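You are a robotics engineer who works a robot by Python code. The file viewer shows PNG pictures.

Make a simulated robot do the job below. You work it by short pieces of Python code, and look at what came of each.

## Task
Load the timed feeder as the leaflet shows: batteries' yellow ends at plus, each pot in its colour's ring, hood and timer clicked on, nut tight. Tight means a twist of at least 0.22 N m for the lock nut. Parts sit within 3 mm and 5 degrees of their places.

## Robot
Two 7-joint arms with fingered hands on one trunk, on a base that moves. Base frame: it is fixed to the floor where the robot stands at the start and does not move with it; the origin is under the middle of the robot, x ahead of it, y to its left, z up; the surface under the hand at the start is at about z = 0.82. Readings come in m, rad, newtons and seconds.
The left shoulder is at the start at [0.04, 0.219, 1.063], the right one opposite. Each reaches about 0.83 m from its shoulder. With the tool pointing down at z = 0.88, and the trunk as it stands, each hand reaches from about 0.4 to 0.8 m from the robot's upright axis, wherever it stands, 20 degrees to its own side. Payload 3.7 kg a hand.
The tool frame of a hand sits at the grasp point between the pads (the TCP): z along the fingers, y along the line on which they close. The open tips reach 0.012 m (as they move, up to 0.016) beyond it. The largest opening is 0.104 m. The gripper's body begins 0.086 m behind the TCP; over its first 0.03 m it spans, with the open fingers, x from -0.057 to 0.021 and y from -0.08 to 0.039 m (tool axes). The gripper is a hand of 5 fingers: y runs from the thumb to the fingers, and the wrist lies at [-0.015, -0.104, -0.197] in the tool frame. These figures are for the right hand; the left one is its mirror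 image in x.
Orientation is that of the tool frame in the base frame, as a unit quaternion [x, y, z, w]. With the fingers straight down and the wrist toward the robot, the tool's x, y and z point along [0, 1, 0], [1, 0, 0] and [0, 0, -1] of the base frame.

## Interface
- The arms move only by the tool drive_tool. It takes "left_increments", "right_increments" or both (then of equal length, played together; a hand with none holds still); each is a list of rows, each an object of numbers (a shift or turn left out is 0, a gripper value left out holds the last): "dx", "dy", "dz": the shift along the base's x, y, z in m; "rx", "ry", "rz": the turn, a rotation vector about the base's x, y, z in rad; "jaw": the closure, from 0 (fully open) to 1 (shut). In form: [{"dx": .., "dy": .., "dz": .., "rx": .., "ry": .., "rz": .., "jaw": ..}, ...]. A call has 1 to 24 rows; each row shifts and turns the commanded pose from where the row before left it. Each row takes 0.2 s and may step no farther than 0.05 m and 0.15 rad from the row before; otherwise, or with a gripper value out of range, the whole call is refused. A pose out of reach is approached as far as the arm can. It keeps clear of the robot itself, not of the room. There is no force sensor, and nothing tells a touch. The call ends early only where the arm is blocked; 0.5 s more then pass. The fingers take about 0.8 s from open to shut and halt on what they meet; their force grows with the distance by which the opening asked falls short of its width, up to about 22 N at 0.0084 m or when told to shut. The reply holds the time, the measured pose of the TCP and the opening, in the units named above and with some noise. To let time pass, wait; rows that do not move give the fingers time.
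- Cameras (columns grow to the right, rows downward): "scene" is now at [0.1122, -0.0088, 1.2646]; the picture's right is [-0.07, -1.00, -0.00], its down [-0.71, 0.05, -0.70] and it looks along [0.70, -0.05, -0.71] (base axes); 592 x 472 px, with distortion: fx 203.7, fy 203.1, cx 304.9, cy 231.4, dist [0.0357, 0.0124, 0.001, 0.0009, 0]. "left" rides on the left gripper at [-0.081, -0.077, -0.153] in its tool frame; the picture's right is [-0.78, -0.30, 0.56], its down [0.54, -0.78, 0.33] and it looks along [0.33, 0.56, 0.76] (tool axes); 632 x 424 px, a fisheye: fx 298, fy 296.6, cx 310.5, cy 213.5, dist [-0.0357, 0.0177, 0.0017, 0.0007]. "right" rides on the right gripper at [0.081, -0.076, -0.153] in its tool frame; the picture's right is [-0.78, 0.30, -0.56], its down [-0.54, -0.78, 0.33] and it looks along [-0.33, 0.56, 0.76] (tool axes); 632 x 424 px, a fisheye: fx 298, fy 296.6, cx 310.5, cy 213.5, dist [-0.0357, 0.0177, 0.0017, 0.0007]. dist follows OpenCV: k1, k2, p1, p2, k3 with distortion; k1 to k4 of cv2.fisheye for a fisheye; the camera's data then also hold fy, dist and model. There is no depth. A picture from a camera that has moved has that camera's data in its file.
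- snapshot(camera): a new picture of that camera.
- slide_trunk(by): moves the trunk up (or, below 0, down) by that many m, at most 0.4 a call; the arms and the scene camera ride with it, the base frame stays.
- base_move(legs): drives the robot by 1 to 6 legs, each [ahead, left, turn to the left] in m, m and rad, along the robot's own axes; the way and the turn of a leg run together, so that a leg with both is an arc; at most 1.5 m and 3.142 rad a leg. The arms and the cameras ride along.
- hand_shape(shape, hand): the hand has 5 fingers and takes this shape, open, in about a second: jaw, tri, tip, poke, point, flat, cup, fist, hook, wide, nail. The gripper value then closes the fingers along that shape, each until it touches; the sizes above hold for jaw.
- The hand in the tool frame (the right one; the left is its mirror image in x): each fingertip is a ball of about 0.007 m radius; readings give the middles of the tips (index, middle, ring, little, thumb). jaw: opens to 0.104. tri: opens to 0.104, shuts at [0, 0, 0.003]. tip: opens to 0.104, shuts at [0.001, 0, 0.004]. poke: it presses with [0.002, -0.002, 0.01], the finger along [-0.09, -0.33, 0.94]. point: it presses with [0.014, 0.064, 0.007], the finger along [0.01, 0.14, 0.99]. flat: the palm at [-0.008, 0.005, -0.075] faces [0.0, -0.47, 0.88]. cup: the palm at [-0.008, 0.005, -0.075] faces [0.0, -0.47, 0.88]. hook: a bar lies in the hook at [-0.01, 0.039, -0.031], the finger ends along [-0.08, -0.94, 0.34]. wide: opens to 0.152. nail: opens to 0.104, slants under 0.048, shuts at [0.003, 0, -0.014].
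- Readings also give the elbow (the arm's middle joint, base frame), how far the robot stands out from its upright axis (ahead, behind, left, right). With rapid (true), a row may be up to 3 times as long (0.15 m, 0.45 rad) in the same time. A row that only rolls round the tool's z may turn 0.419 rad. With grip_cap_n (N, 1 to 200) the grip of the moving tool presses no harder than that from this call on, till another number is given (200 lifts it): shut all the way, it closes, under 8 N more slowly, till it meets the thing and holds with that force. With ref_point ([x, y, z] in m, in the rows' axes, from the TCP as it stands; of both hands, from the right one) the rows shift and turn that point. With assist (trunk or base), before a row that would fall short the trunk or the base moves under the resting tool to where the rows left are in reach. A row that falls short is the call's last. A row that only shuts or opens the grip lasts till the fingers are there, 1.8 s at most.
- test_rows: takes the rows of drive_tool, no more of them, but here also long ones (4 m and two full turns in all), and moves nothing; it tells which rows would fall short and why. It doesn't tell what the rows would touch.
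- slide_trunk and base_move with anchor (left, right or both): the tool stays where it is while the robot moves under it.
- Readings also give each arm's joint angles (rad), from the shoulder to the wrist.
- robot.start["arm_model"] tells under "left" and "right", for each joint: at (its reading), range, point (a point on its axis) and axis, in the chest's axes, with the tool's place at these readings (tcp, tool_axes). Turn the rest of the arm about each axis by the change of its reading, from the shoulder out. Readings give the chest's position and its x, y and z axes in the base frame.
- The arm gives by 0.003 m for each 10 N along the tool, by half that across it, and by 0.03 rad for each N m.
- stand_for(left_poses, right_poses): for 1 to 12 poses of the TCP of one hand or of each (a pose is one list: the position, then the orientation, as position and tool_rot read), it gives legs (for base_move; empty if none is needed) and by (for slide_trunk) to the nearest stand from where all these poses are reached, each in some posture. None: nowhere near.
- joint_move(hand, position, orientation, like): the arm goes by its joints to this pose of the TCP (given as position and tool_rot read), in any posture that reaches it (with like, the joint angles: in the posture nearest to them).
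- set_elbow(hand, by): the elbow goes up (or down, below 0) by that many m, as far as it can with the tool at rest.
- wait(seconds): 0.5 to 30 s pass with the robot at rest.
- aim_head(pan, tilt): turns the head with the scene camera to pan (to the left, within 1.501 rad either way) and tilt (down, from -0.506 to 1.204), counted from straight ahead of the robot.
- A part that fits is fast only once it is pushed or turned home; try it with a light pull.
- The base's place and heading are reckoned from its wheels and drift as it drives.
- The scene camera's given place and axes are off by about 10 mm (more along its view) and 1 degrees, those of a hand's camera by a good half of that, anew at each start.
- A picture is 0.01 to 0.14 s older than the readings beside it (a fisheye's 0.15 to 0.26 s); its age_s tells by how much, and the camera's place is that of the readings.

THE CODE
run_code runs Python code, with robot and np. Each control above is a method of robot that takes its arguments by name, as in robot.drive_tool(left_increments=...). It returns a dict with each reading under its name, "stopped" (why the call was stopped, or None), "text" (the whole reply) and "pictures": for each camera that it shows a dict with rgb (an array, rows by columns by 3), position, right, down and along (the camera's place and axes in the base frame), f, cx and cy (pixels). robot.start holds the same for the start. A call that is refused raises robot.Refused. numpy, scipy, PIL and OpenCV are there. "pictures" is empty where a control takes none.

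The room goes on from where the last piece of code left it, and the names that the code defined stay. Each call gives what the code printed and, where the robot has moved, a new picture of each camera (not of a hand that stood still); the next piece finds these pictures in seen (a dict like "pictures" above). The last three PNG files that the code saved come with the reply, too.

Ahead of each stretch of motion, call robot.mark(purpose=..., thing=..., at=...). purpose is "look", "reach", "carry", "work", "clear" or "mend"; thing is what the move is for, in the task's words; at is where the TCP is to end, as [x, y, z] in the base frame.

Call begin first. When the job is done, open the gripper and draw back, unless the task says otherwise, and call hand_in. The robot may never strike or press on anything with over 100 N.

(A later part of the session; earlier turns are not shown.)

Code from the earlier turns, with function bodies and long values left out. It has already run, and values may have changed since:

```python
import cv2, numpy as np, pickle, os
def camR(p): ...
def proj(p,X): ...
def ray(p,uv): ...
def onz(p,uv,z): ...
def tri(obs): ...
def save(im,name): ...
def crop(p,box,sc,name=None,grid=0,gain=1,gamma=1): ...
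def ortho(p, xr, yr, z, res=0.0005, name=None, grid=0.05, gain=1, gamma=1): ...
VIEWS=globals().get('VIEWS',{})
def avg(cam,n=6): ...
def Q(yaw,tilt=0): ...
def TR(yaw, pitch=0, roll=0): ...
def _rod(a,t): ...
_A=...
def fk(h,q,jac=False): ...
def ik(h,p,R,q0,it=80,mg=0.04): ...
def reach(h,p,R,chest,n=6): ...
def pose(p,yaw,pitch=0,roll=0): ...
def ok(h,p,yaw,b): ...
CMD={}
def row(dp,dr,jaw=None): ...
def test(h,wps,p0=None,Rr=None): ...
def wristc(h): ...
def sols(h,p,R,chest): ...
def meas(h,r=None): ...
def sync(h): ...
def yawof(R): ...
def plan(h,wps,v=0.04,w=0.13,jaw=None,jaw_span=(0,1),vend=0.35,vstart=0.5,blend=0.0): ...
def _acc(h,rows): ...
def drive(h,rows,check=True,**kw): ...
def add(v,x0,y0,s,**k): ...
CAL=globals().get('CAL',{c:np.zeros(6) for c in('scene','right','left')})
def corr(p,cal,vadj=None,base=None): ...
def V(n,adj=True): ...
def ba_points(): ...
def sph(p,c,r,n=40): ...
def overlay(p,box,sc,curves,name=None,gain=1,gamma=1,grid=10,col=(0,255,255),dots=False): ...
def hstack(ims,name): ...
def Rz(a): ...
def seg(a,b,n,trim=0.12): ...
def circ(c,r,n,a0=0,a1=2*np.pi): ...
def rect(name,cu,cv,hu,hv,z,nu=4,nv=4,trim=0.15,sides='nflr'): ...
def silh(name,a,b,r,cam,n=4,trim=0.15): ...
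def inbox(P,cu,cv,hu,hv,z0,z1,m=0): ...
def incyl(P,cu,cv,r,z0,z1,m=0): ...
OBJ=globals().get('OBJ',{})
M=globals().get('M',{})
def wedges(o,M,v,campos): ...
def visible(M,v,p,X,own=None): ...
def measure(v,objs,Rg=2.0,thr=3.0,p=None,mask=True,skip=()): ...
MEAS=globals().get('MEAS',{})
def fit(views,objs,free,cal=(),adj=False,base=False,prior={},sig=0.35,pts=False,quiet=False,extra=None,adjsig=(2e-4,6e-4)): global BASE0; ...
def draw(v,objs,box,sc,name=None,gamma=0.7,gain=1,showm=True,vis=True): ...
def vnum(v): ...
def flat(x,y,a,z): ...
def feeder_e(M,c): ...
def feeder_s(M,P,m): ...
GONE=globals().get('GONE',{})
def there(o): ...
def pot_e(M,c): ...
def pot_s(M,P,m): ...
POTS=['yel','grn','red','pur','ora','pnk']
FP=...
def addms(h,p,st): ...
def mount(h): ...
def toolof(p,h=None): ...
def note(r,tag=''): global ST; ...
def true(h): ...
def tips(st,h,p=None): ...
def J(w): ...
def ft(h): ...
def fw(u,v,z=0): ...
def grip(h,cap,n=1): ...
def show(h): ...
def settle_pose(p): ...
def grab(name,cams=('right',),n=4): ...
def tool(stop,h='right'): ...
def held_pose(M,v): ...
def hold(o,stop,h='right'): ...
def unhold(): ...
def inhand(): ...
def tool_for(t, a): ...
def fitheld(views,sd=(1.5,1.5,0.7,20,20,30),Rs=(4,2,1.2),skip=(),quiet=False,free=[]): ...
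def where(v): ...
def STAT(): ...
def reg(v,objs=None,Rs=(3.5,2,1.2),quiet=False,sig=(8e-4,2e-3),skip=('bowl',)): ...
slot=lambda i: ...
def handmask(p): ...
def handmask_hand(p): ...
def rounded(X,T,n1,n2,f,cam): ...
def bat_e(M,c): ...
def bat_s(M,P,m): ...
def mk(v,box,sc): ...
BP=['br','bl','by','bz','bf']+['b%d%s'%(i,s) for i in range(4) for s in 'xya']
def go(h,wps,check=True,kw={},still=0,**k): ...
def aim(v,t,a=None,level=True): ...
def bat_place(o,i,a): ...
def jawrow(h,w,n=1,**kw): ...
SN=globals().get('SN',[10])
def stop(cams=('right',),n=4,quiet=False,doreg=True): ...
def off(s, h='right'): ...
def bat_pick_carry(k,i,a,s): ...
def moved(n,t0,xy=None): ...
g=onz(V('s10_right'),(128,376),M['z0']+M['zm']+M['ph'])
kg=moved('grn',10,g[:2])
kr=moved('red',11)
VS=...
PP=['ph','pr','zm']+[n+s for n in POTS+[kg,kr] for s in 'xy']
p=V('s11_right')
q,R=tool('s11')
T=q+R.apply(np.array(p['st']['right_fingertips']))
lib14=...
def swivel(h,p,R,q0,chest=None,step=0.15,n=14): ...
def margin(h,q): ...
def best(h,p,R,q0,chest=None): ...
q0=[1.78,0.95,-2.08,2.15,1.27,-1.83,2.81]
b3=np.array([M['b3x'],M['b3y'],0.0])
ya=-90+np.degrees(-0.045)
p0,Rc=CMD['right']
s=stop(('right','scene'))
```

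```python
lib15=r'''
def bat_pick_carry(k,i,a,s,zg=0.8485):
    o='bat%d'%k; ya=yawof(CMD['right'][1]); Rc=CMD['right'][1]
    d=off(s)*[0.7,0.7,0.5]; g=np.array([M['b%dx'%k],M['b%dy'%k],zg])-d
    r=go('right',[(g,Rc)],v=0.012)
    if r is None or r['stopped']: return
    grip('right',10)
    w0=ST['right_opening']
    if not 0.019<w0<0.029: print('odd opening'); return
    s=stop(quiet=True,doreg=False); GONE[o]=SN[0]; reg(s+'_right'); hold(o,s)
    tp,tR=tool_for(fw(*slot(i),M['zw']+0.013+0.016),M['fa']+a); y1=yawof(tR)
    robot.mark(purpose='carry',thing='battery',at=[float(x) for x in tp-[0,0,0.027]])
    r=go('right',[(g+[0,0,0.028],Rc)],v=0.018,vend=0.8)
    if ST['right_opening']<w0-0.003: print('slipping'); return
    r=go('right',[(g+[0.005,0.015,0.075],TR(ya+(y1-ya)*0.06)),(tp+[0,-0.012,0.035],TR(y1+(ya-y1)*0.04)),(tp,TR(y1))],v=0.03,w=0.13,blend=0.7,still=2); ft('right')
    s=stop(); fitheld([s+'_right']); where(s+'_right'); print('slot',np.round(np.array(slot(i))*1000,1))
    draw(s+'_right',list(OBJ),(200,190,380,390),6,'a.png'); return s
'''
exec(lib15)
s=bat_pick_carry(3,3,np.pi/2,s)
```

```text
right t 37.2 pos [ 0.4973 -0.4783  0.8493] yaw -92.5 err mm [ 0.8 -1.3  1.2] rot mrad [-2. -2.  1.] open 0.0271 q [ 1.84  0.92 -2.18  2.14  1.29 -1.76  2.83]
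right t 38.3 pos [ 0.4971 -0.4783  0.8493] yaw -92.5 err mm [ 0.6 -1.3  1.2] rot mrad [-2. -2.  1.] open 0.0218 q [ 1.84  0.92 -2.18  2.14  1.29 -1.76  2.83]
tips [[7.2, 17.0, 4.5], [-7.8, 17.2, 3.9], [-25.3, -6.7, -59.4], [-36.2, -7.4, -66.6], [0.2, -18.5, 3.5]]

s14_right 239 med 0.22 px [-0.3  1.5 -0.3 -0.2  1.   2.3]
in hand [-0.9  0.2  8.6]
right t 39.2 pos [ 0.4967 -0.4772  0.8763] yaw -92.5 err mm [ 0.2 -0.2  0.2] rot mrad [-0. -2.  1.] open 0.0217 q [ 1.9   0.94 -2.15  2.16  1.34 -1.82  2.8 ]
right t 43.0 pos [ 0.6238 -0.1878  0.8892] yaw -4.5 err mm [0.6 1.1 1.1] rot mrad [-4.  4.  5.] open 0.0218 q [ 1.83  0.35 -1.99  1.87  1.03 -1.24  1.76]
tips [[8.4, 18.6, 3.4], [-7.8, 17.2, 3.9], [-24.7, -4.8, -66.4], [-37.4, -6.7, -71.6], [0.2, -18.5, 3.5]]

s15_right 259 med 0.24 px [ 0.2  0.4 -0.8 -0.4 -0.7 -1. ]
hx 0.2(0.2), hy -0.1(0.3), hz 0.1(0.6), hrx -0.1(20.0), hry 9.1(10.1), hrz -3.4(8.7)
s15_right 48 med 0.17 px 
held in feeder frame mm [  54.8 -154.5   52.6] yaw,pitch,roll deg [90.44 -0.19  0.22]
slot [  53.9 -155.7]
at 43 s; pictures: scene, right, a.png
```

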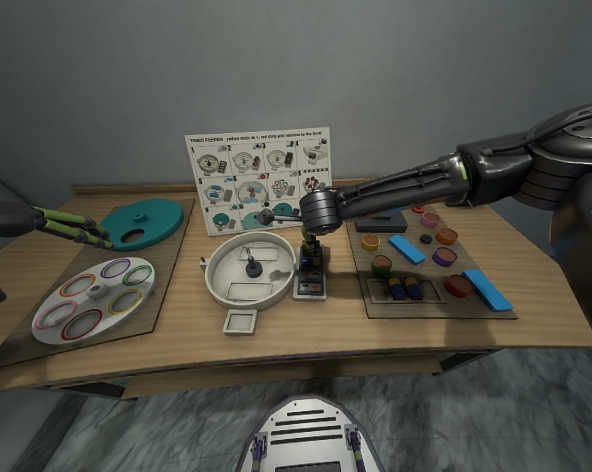

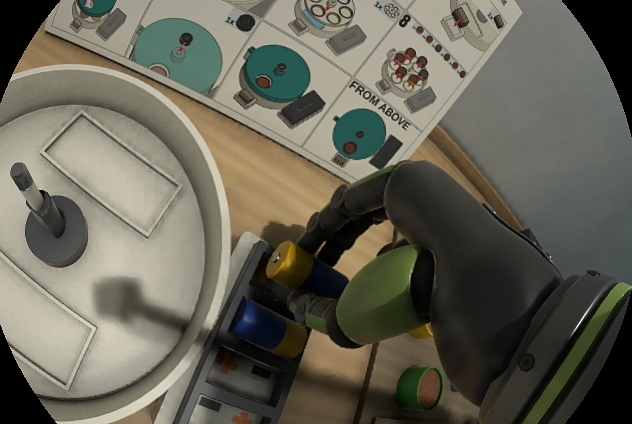

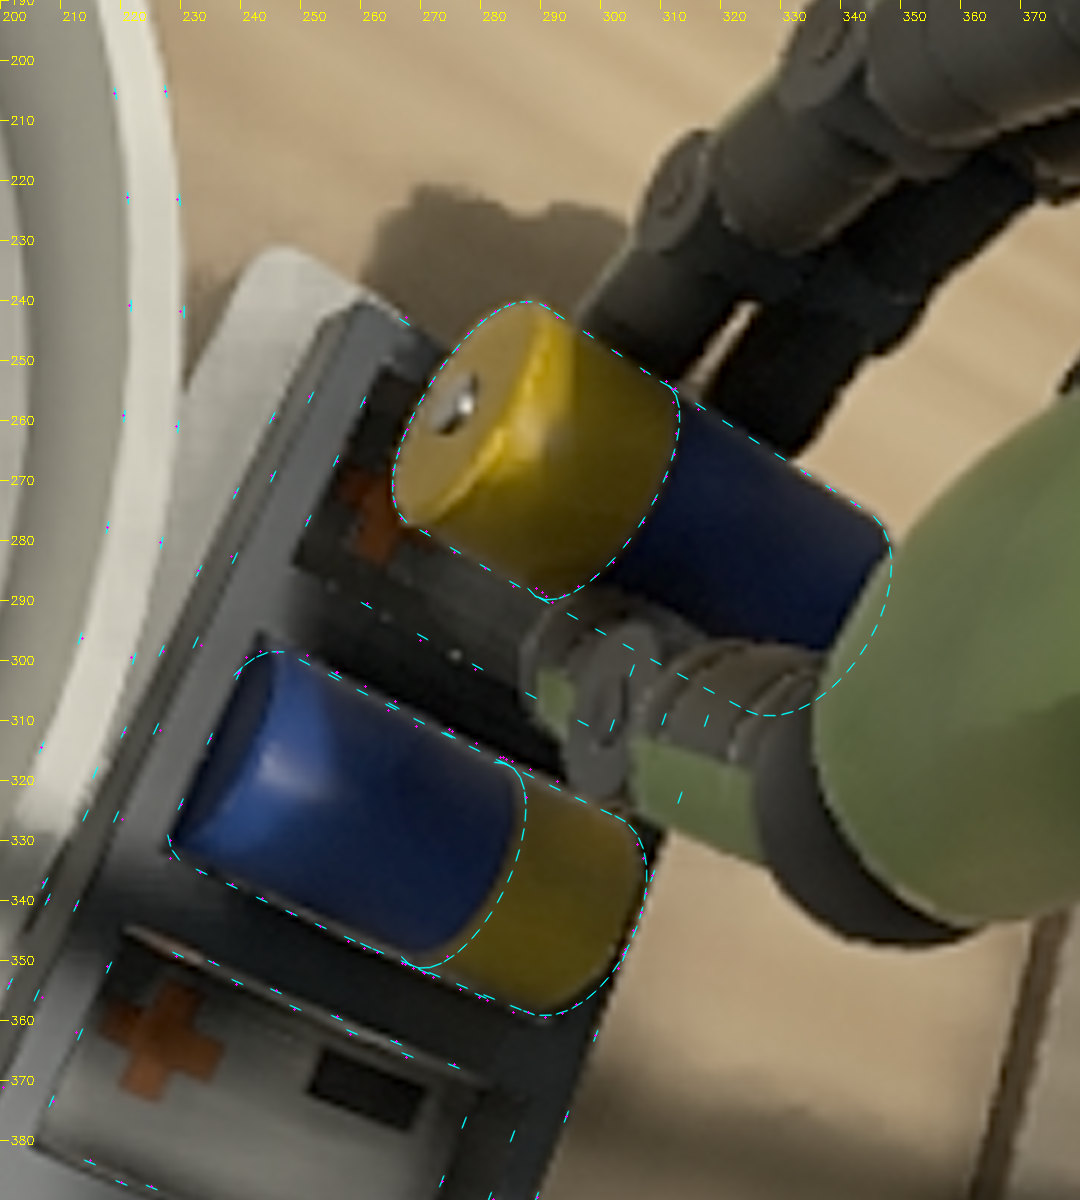

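```python
lib16=r'''
def bat_set(s,k,i,a,du=0.0,above=0.0,sh=0.0):
    u,v=slot(i)
    tp,tR=aim(s+'_right',fw(u+du,v,M['zb']+0.013+above),M['fa']+a,level=False)
    r=go('right',[(tp+[0,0,0.011-above*0.6],tR),(tp,tR)],v=0.009,still=1)
    if r is None or r['stopped']: return
    s=stop(); fitheld([s+'_right']); l,e=where(s+'_right'); draw(s+'_right',list(OBJ),(200,190,380,390),5,'a.png')
    if abs(l[1]-v)>0.0022 or l[2]>M['zb']+0.013+above+0.0025: print('check'); return
    robot.mark(purpose='clear',thing='battery',at=[float(x) for x in tp+[0,0,0.04]])
    d=Rz(M['fa'])@[sh,0,0]
    drive('right',[row(d,(0,0,0),J(0.0265)),row((0,0,0),(0,0,0)),row((0,0,0),(0,0,0))],check=False); ft('right')
    bat_place('bat%d'%k,i,a); return True
def bat_reach(k,ya):
    b=np.array([M['b%dx'%k],M['b%dy'%k],0.0]); p0,Rc=CMD['right']; y0=yawof(Rc)
    robot.mark(purpose='reach',thing='battery',at=[M['b%dx'%k],M['b%dy'%k],0.849])
    r=go('right',[(p0+[0,0,0.025],Rc),(np.r_[p0[:2]+[-0.003,-0.012],0.93],TR(y0+(ya-y0)*0.05)),(b+[0.005,0.015,0.93],TR(ya+(y0-ya)*0.04)),(b+[0,0,0.875],TR(ya))],v=0.033,w=0.13,blend=0.6,still=2); ft('right')
    if r is None: return
    s=stop(('right','scene'))
    for Rg in (2,1.3):
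        MEAS[s+'_right']=measure(s+'_right',STAT(),Rg,skip=('bowl',)); fit([s+'_right'],['bat%d'%k],['b%d%s'%(k,c) for c in 'xya'],quiet=Rg>1.5)
    print(off(s)); draw(s+'_right',list(OBJ),(180,130,420,424),4,'b.png'); draw(s+'_scene',list(OBJ),(280,235,340,305),12,'c.png',showm=False); return s
'''
exec(lib16)
if bat_set(s,3,3,np.pi/2,du=0.0007,above=0.004,sh=0.0012):
    s=bat_reach(2,-92.6)
```

```text
right t 44.0 pos [ 0.6239 -0.1892  0.8656] yaw -5.1 err mm [1.1 0.9 1.4] rot mrad [6. 3. 1.] open 0.0218 q [ 1.77  0.35 -2.    1.86  0.97 -1.23  1.8 ]

s16_right 154 med 0.28 px [-0.7  0.5  0.7 -1.6 -0.4 -0.3]
hx 0.2(0.2), hy 0.3(0.3), hz 0.5(0.6), hrx -0.2(20.0), hry 16.6(11.0), hrz -11.8(9.0)
s16_right 47 med 0.26 px 
held in feeder frame mm [  54.8 -156.    30.6] yaw,pitch,roll deg [90.34 -1.07  0.27]
right t 45.1 pos [ 0.625  -0.189   0.8658] yaw -5.1 err mm [1.  1.2 1.6] rot mrad [6. 5. 1.] open 0.0259 q [ 1.77  0.35 -2.    1.86  0.97 -1.23  1.79]
tips [[8.8, 19.0, 4.3], [-8.2, 20.5, 4.0], [-24.7, -4.8, -66.4], [-37.4, -6.7, -71.6], [-0.6, -18.8, 3.2]]
right t 48.8 pos [ 0.497  -0.4335  0.8744] yaw -92.7 err mm [-0.5  1.  -0.6] rot mrad [-2.  2. -3.] open 0.0282 q [ 1.93  0.77 -2.18  2.15  1.46 -1.77  2.92]
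tips [[9.2, 19.4, 4.5], [-8.2, 20.5, 4.0], [-25.1, -6.6, -56.4], [-35.7, -9.3, -62.4], [0.1, -20.2, 3.0]]

s17_right 279 med 0.21 px [-0.8  0.5  1.2  0.1 -0.4  4.4]

s17_scene 579 med 0.18 px [ 0.   0.2  0.1 -0.2  0.2  0.4]
b2x 497.5(0.1), b2y -434.4(0.1), b2a -53.1(5.1)
s17_right 39 med 0.17 px 
[-0.00049266  0.00022884  0.00056346]
at 49 s; pictures: scene, right, a.png, b.png, c.png
```

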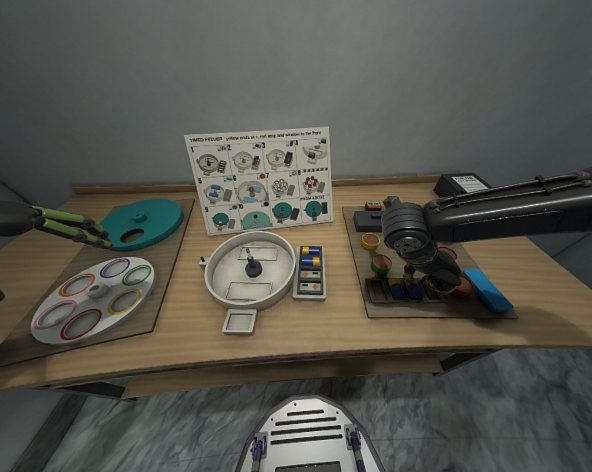

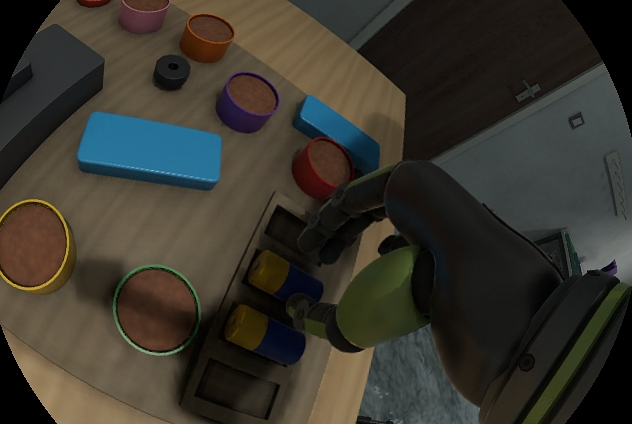

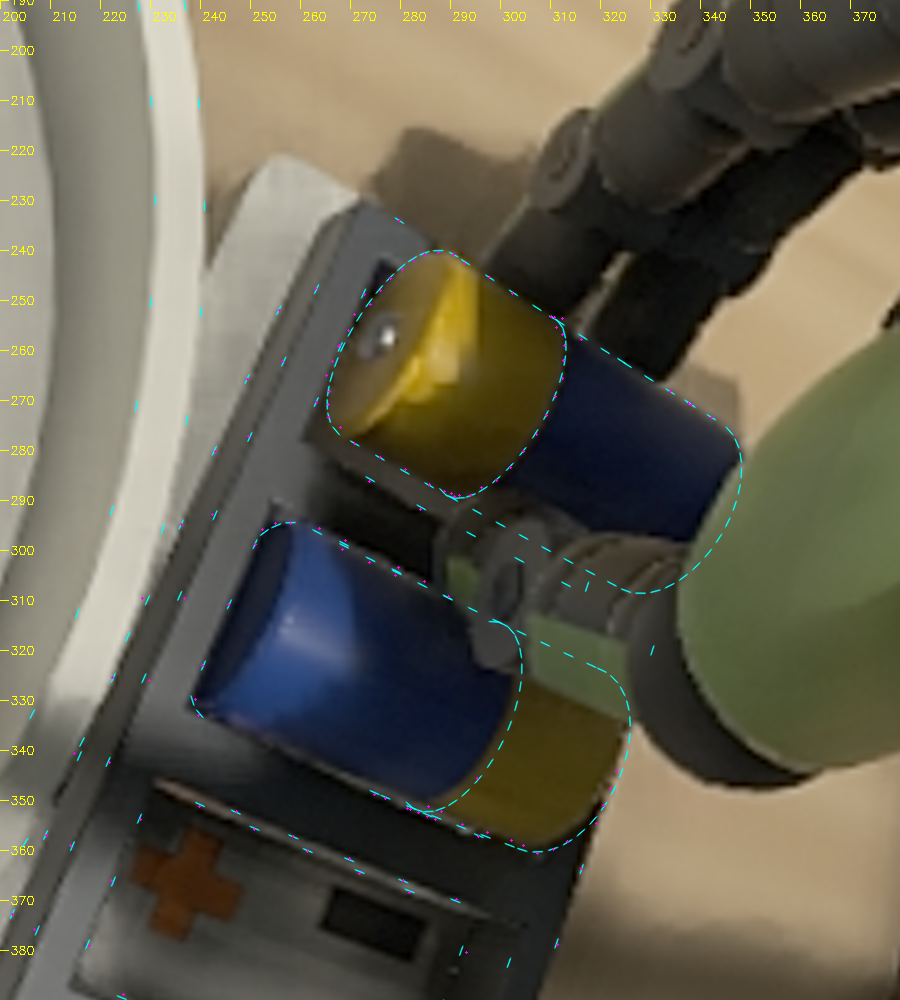

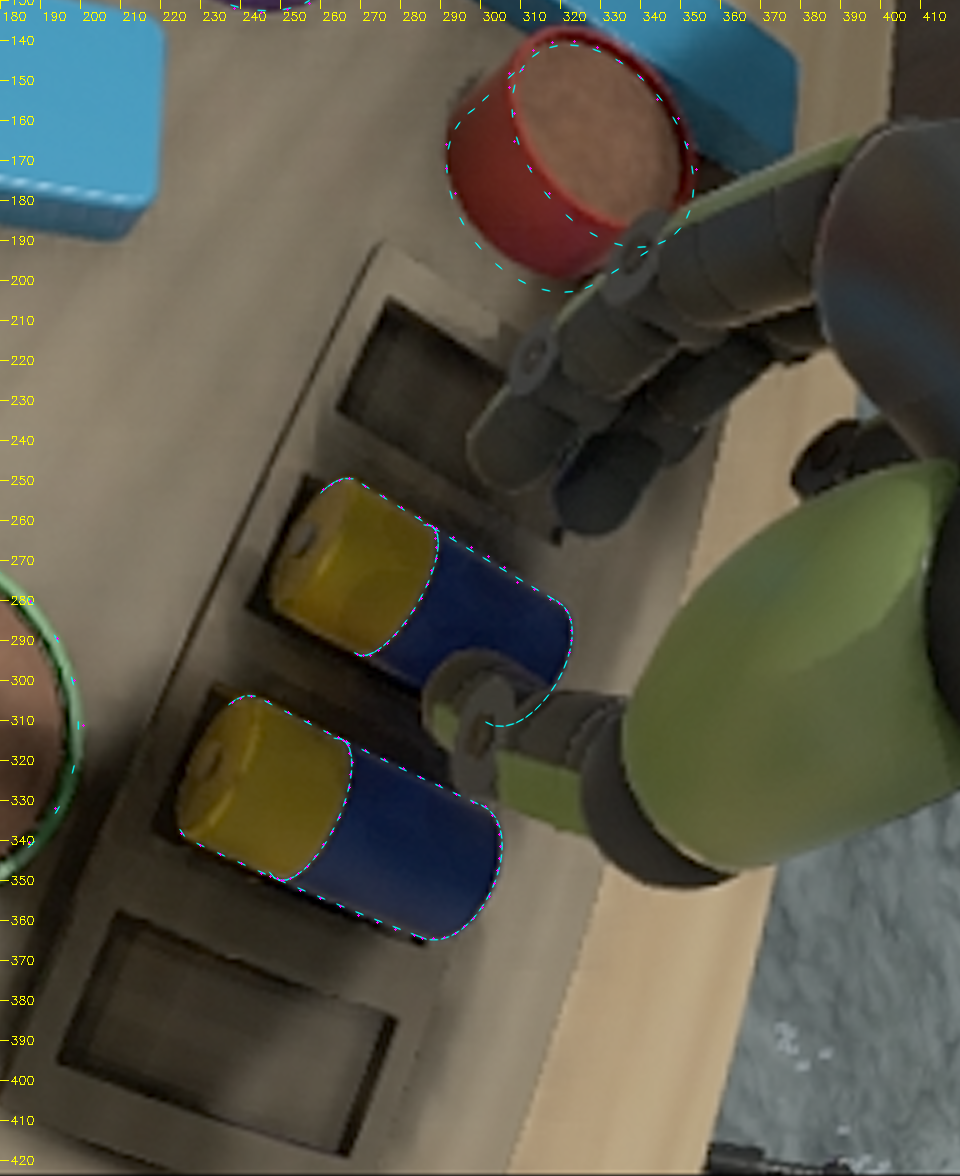

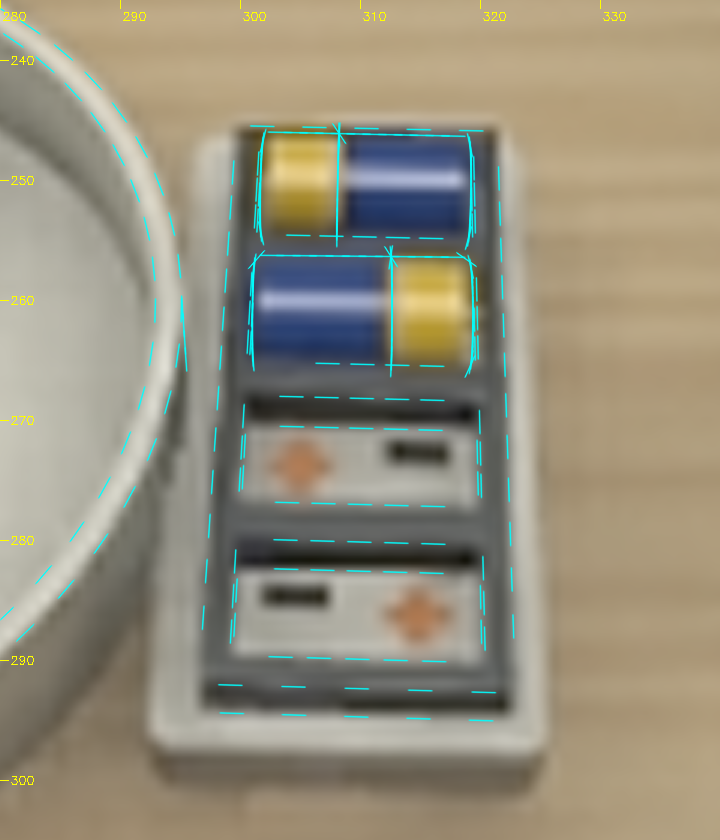

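```python
kr2=moved('red',14); M['redy']-=0.003; M['redx']+=0.001
for Rg in (3,2,1.3):
    for v in ('s17_right','s14_right'): MEAS[v]=measure(v,STAT(),Rg,skip=('bowl',))
    fit(['s17_right','s14_right'],['red'],['redx','redy'],quiet=Rg>1.5)
s=bat_pick_carry(2,1,np.pi/2,s,zg=0.849)
```

```text
redx 499.3(0.1), redy -544.1(0.1)
s17_right 30 med 0.19 px 
s14_right 20 med 0.16 px 
right t 50.0 pos [ 0.4974 -0.4349  0.8489] yaw -92.5 err mm [-0.4 -0.3  0.2] rot mrad [-4.  2.  1.] open 0.0285 q [ 1.86  0.76 -2.2   2.13  1.4  -1.74  2.95]
right t 51.1 pos [ 0.4975 -0.4347  0.849 ] yaw -92.5 err mm [-0.3 -0.1  0.3] rot mrad [-2.  2.  1.] open 0.0228 q [ 1.86  0.76 -2.2   2.13  1.4  -1.74  2.95]
tips [[7.3, 16.4, 4.1], [-9.1, 16.6, 3.2], [-23.8, -7.1, -59.8], [-36.2, -7.9, -66.6], [-0.2, -17.3, 2.3]]

s18_right 210 med 0.26 px [-1.1  0.4  0.5  1.8 -4.4  2.8]
in hand [0.3 0.1 8.6]
right t 52.0 pos [ 0.4973 -0.4348  0.8774] yaw -92.5 err mm [-0.5 -0.2  0.7] rot mrad [-2.  2.  1.] open 0.0225 q [ 1.92  0.78 -2.16  2.15  1.46 -1.78  2.92]
right t 55.6 pos [ 0.5514 -0.1824  0.8895] yaw -5.0 err mm [-0.1  0.6  1.4] rot mrad [-4. -1. -2.] open 0.0227 q [ 1.89  0.32 -2.03  2.12  1.01 -1.34  2.02]
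tips [[7.3, 16.4, 4.1], [-9.4, 17.1, 2.9], [-25.4, -4.2, -65.5], [-37.4, -6.0, -70.8], [-0.8, -18.1, 1.9]]

s19_right 275 med 0.21 px [-0.1 -0.1 -0.6 -0.2  1.2  0.4]
hx -0.2(0.2), hy -0.6(0.3), hz 0.1(0.6), hrx -0.1(20.0), hry 3.4(10.1), hrz -12.4(8.6)
s19_right 45 med 0.15 px 
held in feeder frame mm [ -18.7 -155.6   52.9] yaw,pitch,roll deg [ 9.066e+01  1.900e-01 -6.000e-02]
slot [ -18.1 -155.7]
at 56 s; pictures: scene, right, a.png
```

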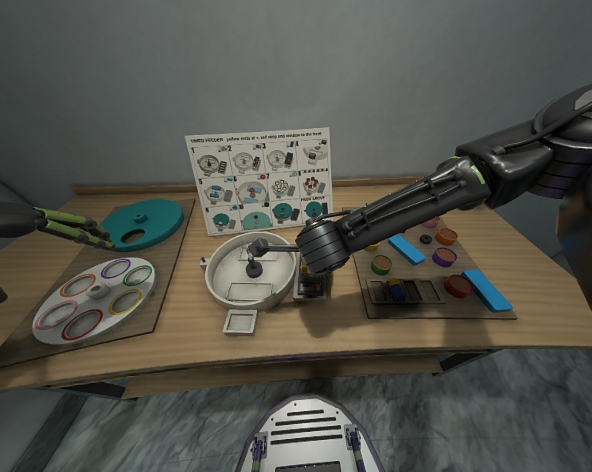

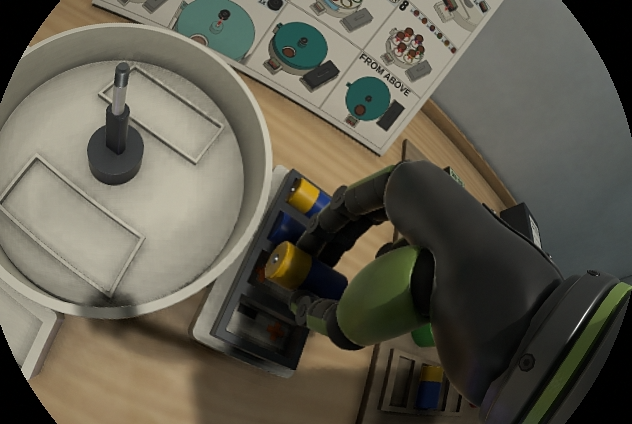

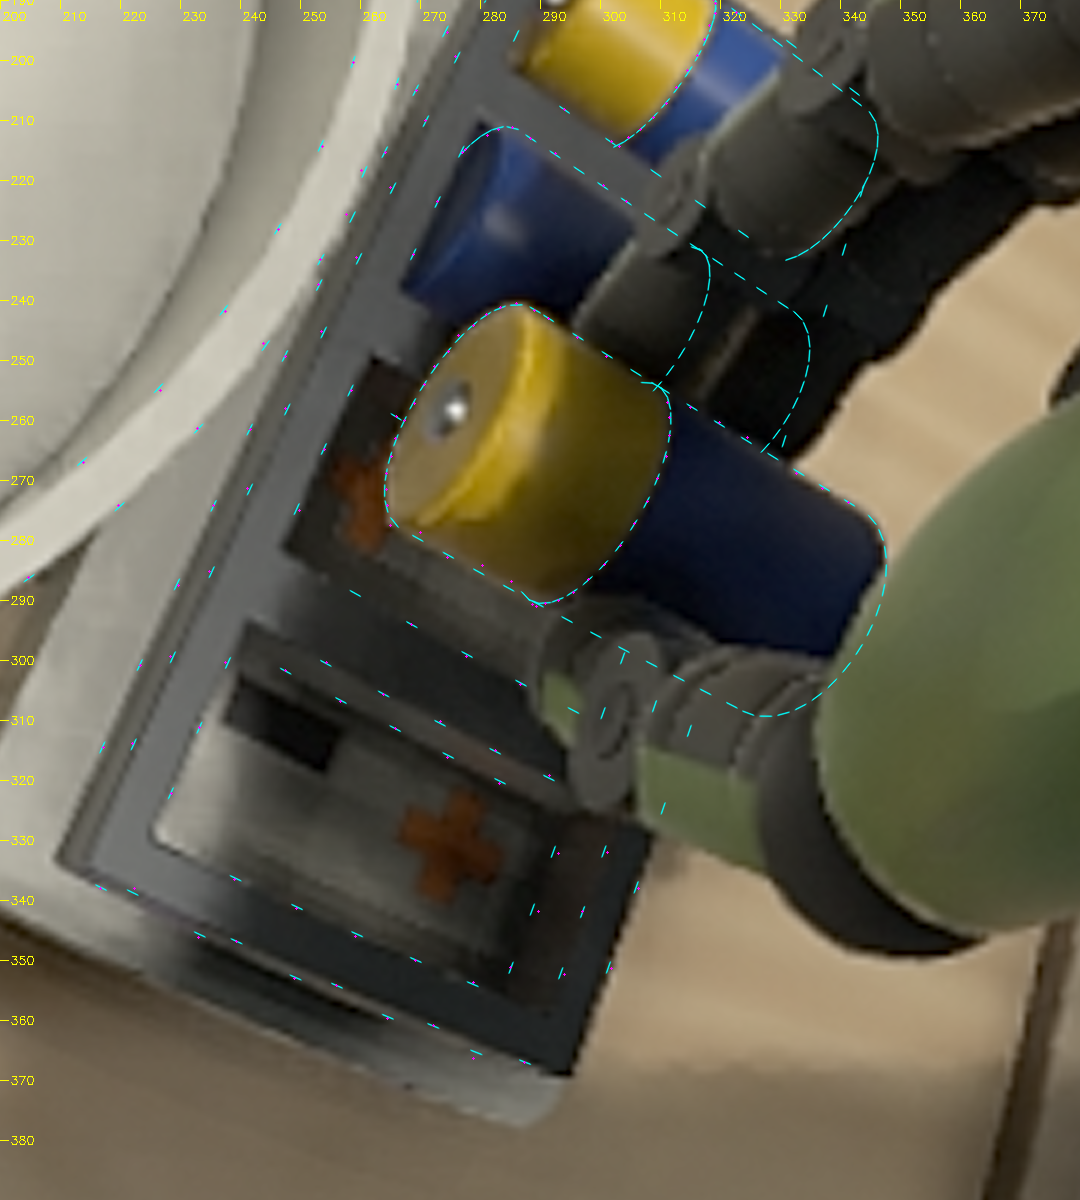

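```python
if bat_set(s,2,1,np.pi/2,du=-0.0008,above=0.005,sh=-0.0015):
    s=bat_reach(1,87.5)
```

```text
right t 57.0 pos [ 0.5523 -0.1834  0.867 ] yaw -5.7 err mm [ 1.1 -0.3  2.1] rot mrad [-6. -5. -2.] open 0.0227 q [ 1.84  0.3  -2.05  2.1   0.95 -1.35  2.05]

s20_right 213 med 0.20 px [-0.9  0.1  0.2  3.   2.4  1. ]
hx -0.0(0.3), hy -1.2(0.3), hz -0.5(0.6), hrx 0.2(20.0), hry -1.9(11.3), hrz -32.2(8.9)
s20_right 43 med 0.33 px 
held in feeder frame mm [ -20.  -155.4   31.6] yaw,pitch,roll deg [91.19  0.38 -0.22]
right t 57.8 pos [ 0.5504 -0.1818  0.8665] yaw -5.6 err mm [0.6 1.1 1.6] rot mrad [-7. -7. -1.] open 0.0261 q [ 1.83  0.3  -2.05  2.11  0.95 -1.35  2.06]
tips [[7.7, 18.2, 3.7], [-8.6, 16.7, 3.3], [-25.4, -4.2, -65.5], [-37.4, -6.0, -70.8], [-1.0, -21.1, 2.7]]
right t 61.7 pos [ 0.4979 -0.3932  0.8751] yaw 87.6 err mm [-1.4 -0.8  0.1] rot mrad [0. 4. 2.] open 0.0279 q [ 1.89  1.24 -2.12  1.98  2.15 -0.92 -1.1 ]
tips [[7.9, 19.1, 3.6], [-8.7, 20.7, 3.9], [-25.5, -7.5, -55.5], [-36.1, -8.6, -61.6], [-1.0, -21.1, 2.7]]

s21_right 376 med 0.24 px [-0.3 -0.3  1.1 -3.1  0.7 -1. ]

s21_scene 611 med 0.18 px [-0.1  0.3  0.3 -0.3  0.   0.3]
b1x 499.4(0.1), b1y -392.3(0.1), b1a -33.2(5.8)
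s21_right 33 med 0.16 px 
[-0.00176882 -0.00104258  0.00091418]
at 62 s; pictures: scene, right, a.png, b.png, c.png
```

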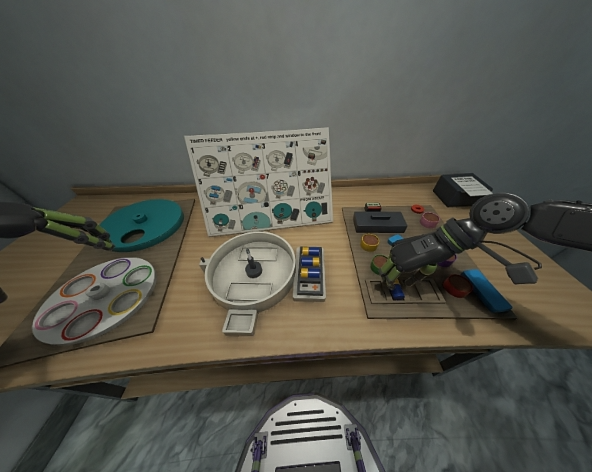

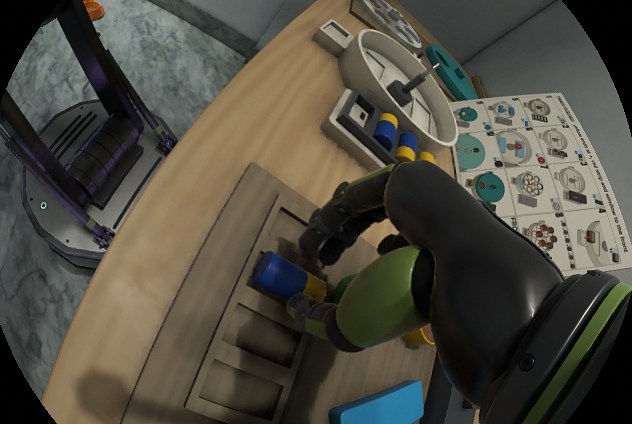

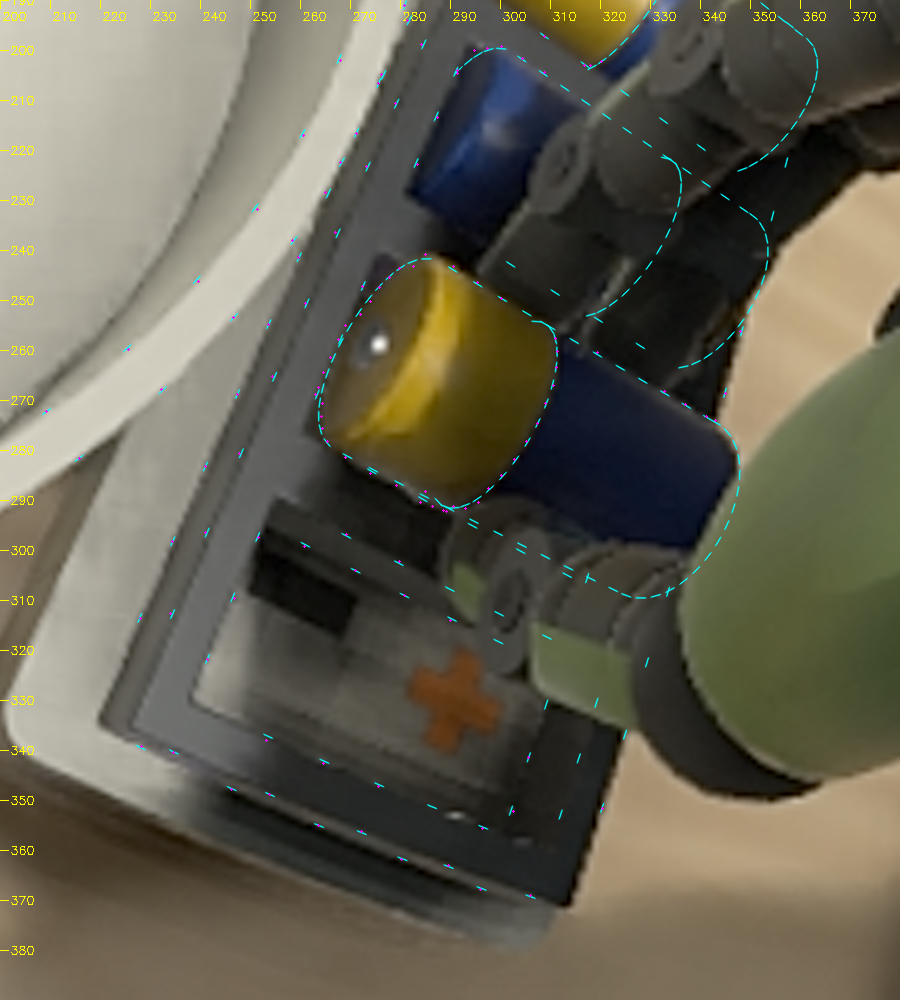

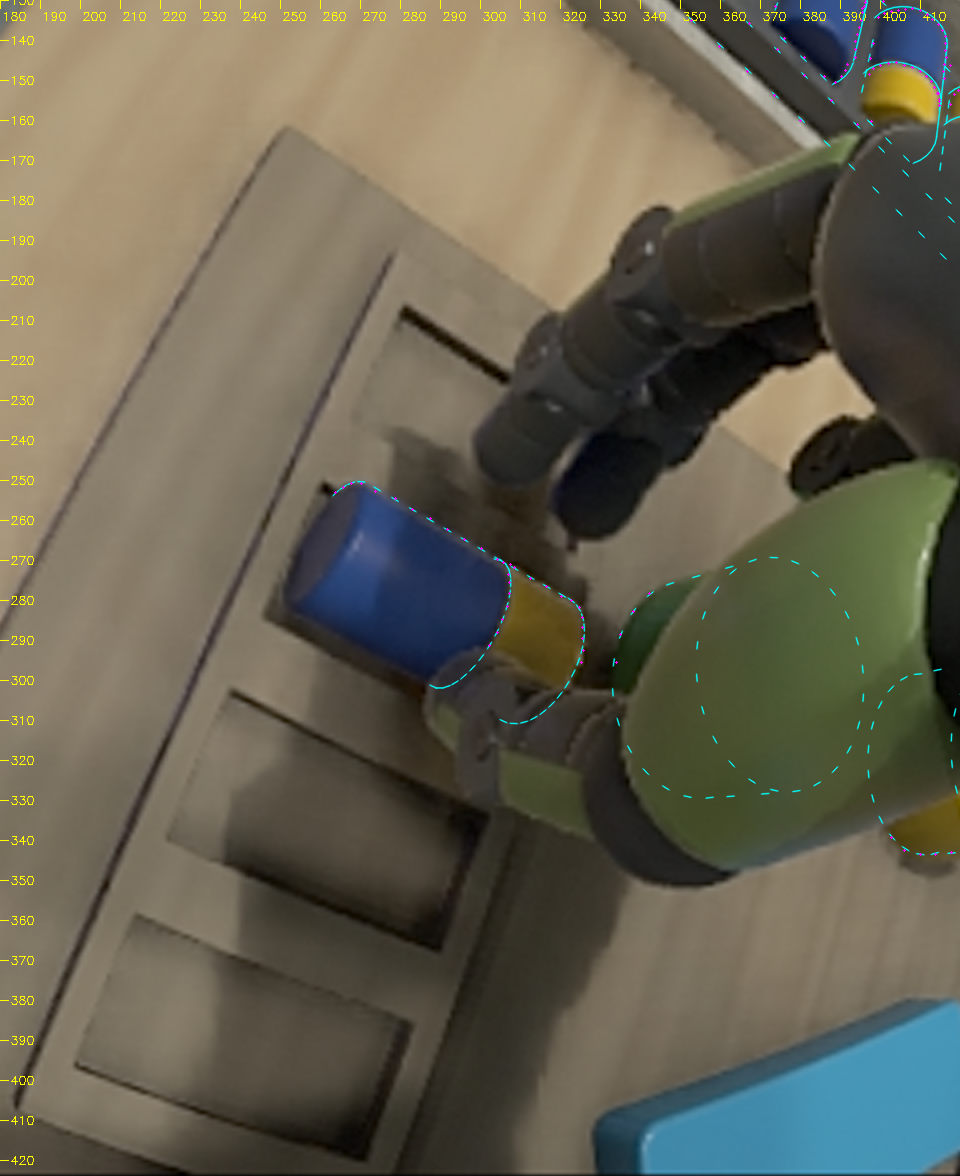

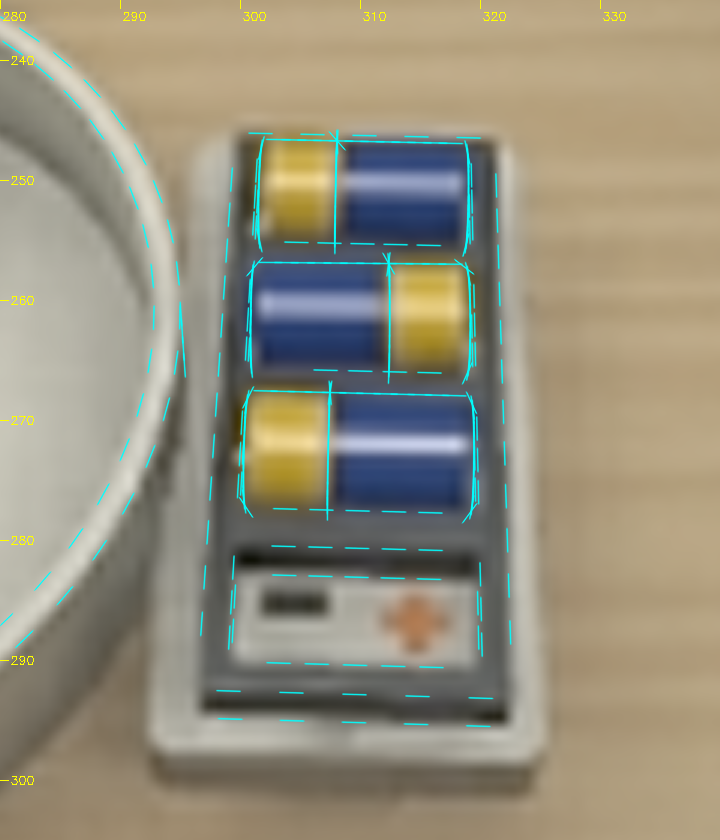

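```python
s=bat_pick_carry(1,0,-np.pi/2,s,zg=0.8495)
```

```text
right t 63.0 pos [ 0.5009 -0.3907  0.8476] yaw 87.6 err mm [ 0.3  0.8 -1.4] rot mrad [0. 4. 2.] open 0.0279 q [ 1.81  1.22 -2.13  1.95  2.14 -0.86 -1.14]
right t 64.1 pos [ 0.501  -0.3905  0.8481] yaw 87.6 err mm [ 0.4  1.  -0.9] rot mrad [0. 2. 2.] open 0.0214 q [ 1.81  1.22 -2.13  1.95  2.14 -0.86 -1.13]
tips [[8.3, 17.3, 4.2], [-9.2, 17.3, 3.5], [-24.9, -8.1, -59.9], [-35.6, -6.9, -66.0], [0.0, -19.3, 3.2]]

s22_right 363 med 0.24 px [-0.7 -0.5  1.9 -3.1  0.9 -0.2]
in hand [ 0.7 -0.4  9.4]
right t 65.0 pos [ 0.5    -0.3915  0.8765] yaw 87.6 err mm [-0.6  0.  -0.5] rot mrad [0. 2. 2.] open 0.0214 q [ 1.87  1.24 -2.09  1.98  2.15 -0.93 -1.09]
right t 68.7 pos [ 0.5172 -0.1792  0.8885] yaw -5.8 err mm [ 1.1  0.8 -0.4] rot mrad [0. 3. 4.] open 0.0214 q [ 1.83  0.32 -1.94  2.22  1.   -1.48  2.09]
tips [[7.8, 16.7, 4.2], [-9.2, 17.3, 3.5], [-25.3, -4.2, -65.9], [-36.8, -5.6, -70.8], [0.0, -19.3, 3.2]]

s23_right 262 med 0.19 px [-0.1 -0.3  0.3  1.9  1.7  2.9]
hx -0.1(0.2), hy 0.2(0.3), hz -0.1(0.5), hrx -0.2(20.0), hry 13.9(14.4), hrz 26.5(10.9)
s23_right 40 med 0.27 px 
held in feeder frame mm [ -52.9 -154.8   52.1] yaw,pitch,roll deg [-9.114e+01  6.400e-01 -7.000e-02]
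slot [ -54.1 -155.7]
at 69 s; pictures: scene, right, a.png
```

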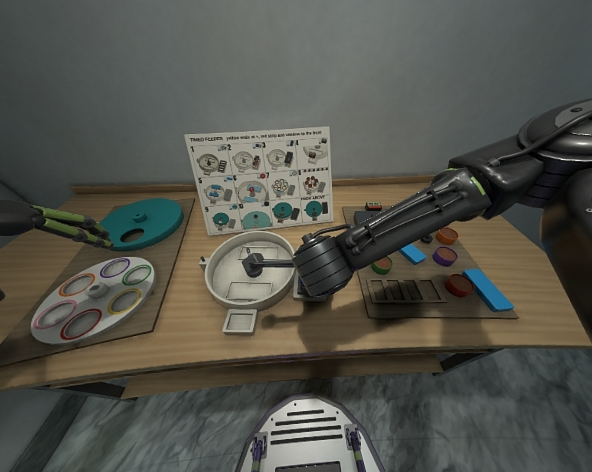

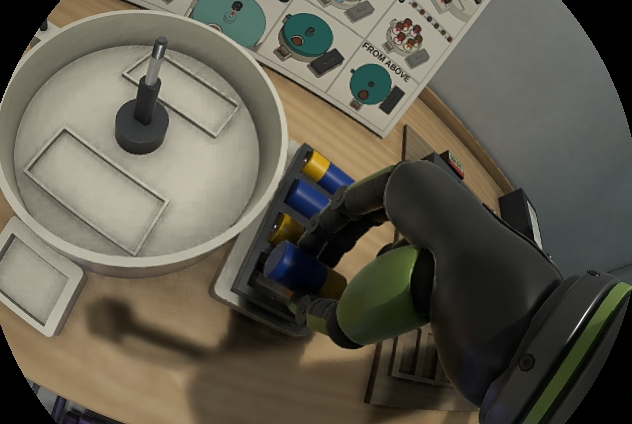

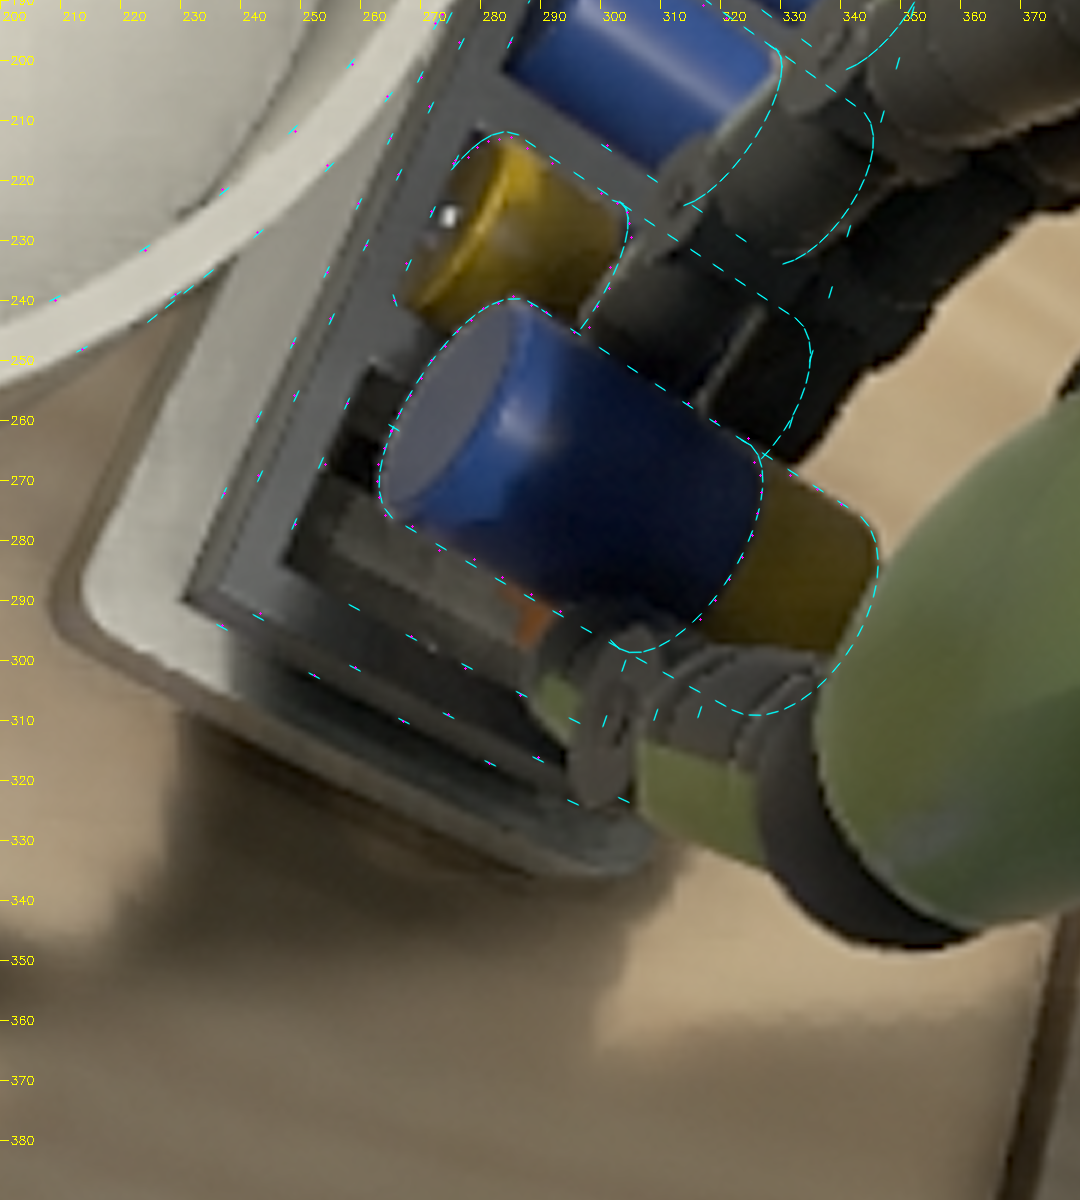

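```python
ok=bat_set(s,1,0,-np.pi/2,du=-0.0008,above=0.0055,sh=-0.0015)
zt=0.864
hstack([ortho(V('s1_right'),(0.68,0.86),(-0.54,-0.32),zt,0.0003,grid=0.02,gamma=0.6),ortho(V('s1_left'),(0.68,0.86),(-0.54,-0.32),zt,0.0003,grid=0.02,gamma=0.6)],'b.png')
hstack([crop(V('s1_right'),(135,90,235,185),7,gamma=0.55,grid=10),crop(V('s2_right'),(340,340,450,424),7,gamma=0.55,grid=10)],'c.png')
```

```text
right t 69.8 pos [ 0.5143 -0.1795  0.8672] yaw -5.1 err mm [0.3 1.1 0.2] rot mrad [-4.  2. -3.] open 0.0213 q [ 1.78  0.31 -1.98  2.21  0.94 -1.48  2.1 ]

s24_right 222 med 0.25 px [-0.3  0.8  2.3 -2.6  2.2  2.8]
hx 0.0(0.2), hy 0.5(0.3), hz -0.1(0.5), hrx 0.0(20.0), hry 23.0(14.8), hrz 5.7(10.6)
s24_right 41 med 0.32 px 
held in feeder frame mm [ -55.7 -155.    33.2] yaw,pitch,roll deg [-89.15   0.76  -0.09]
check
at 70 s; pictures: scene, right, a.png, b.png, c.png
```

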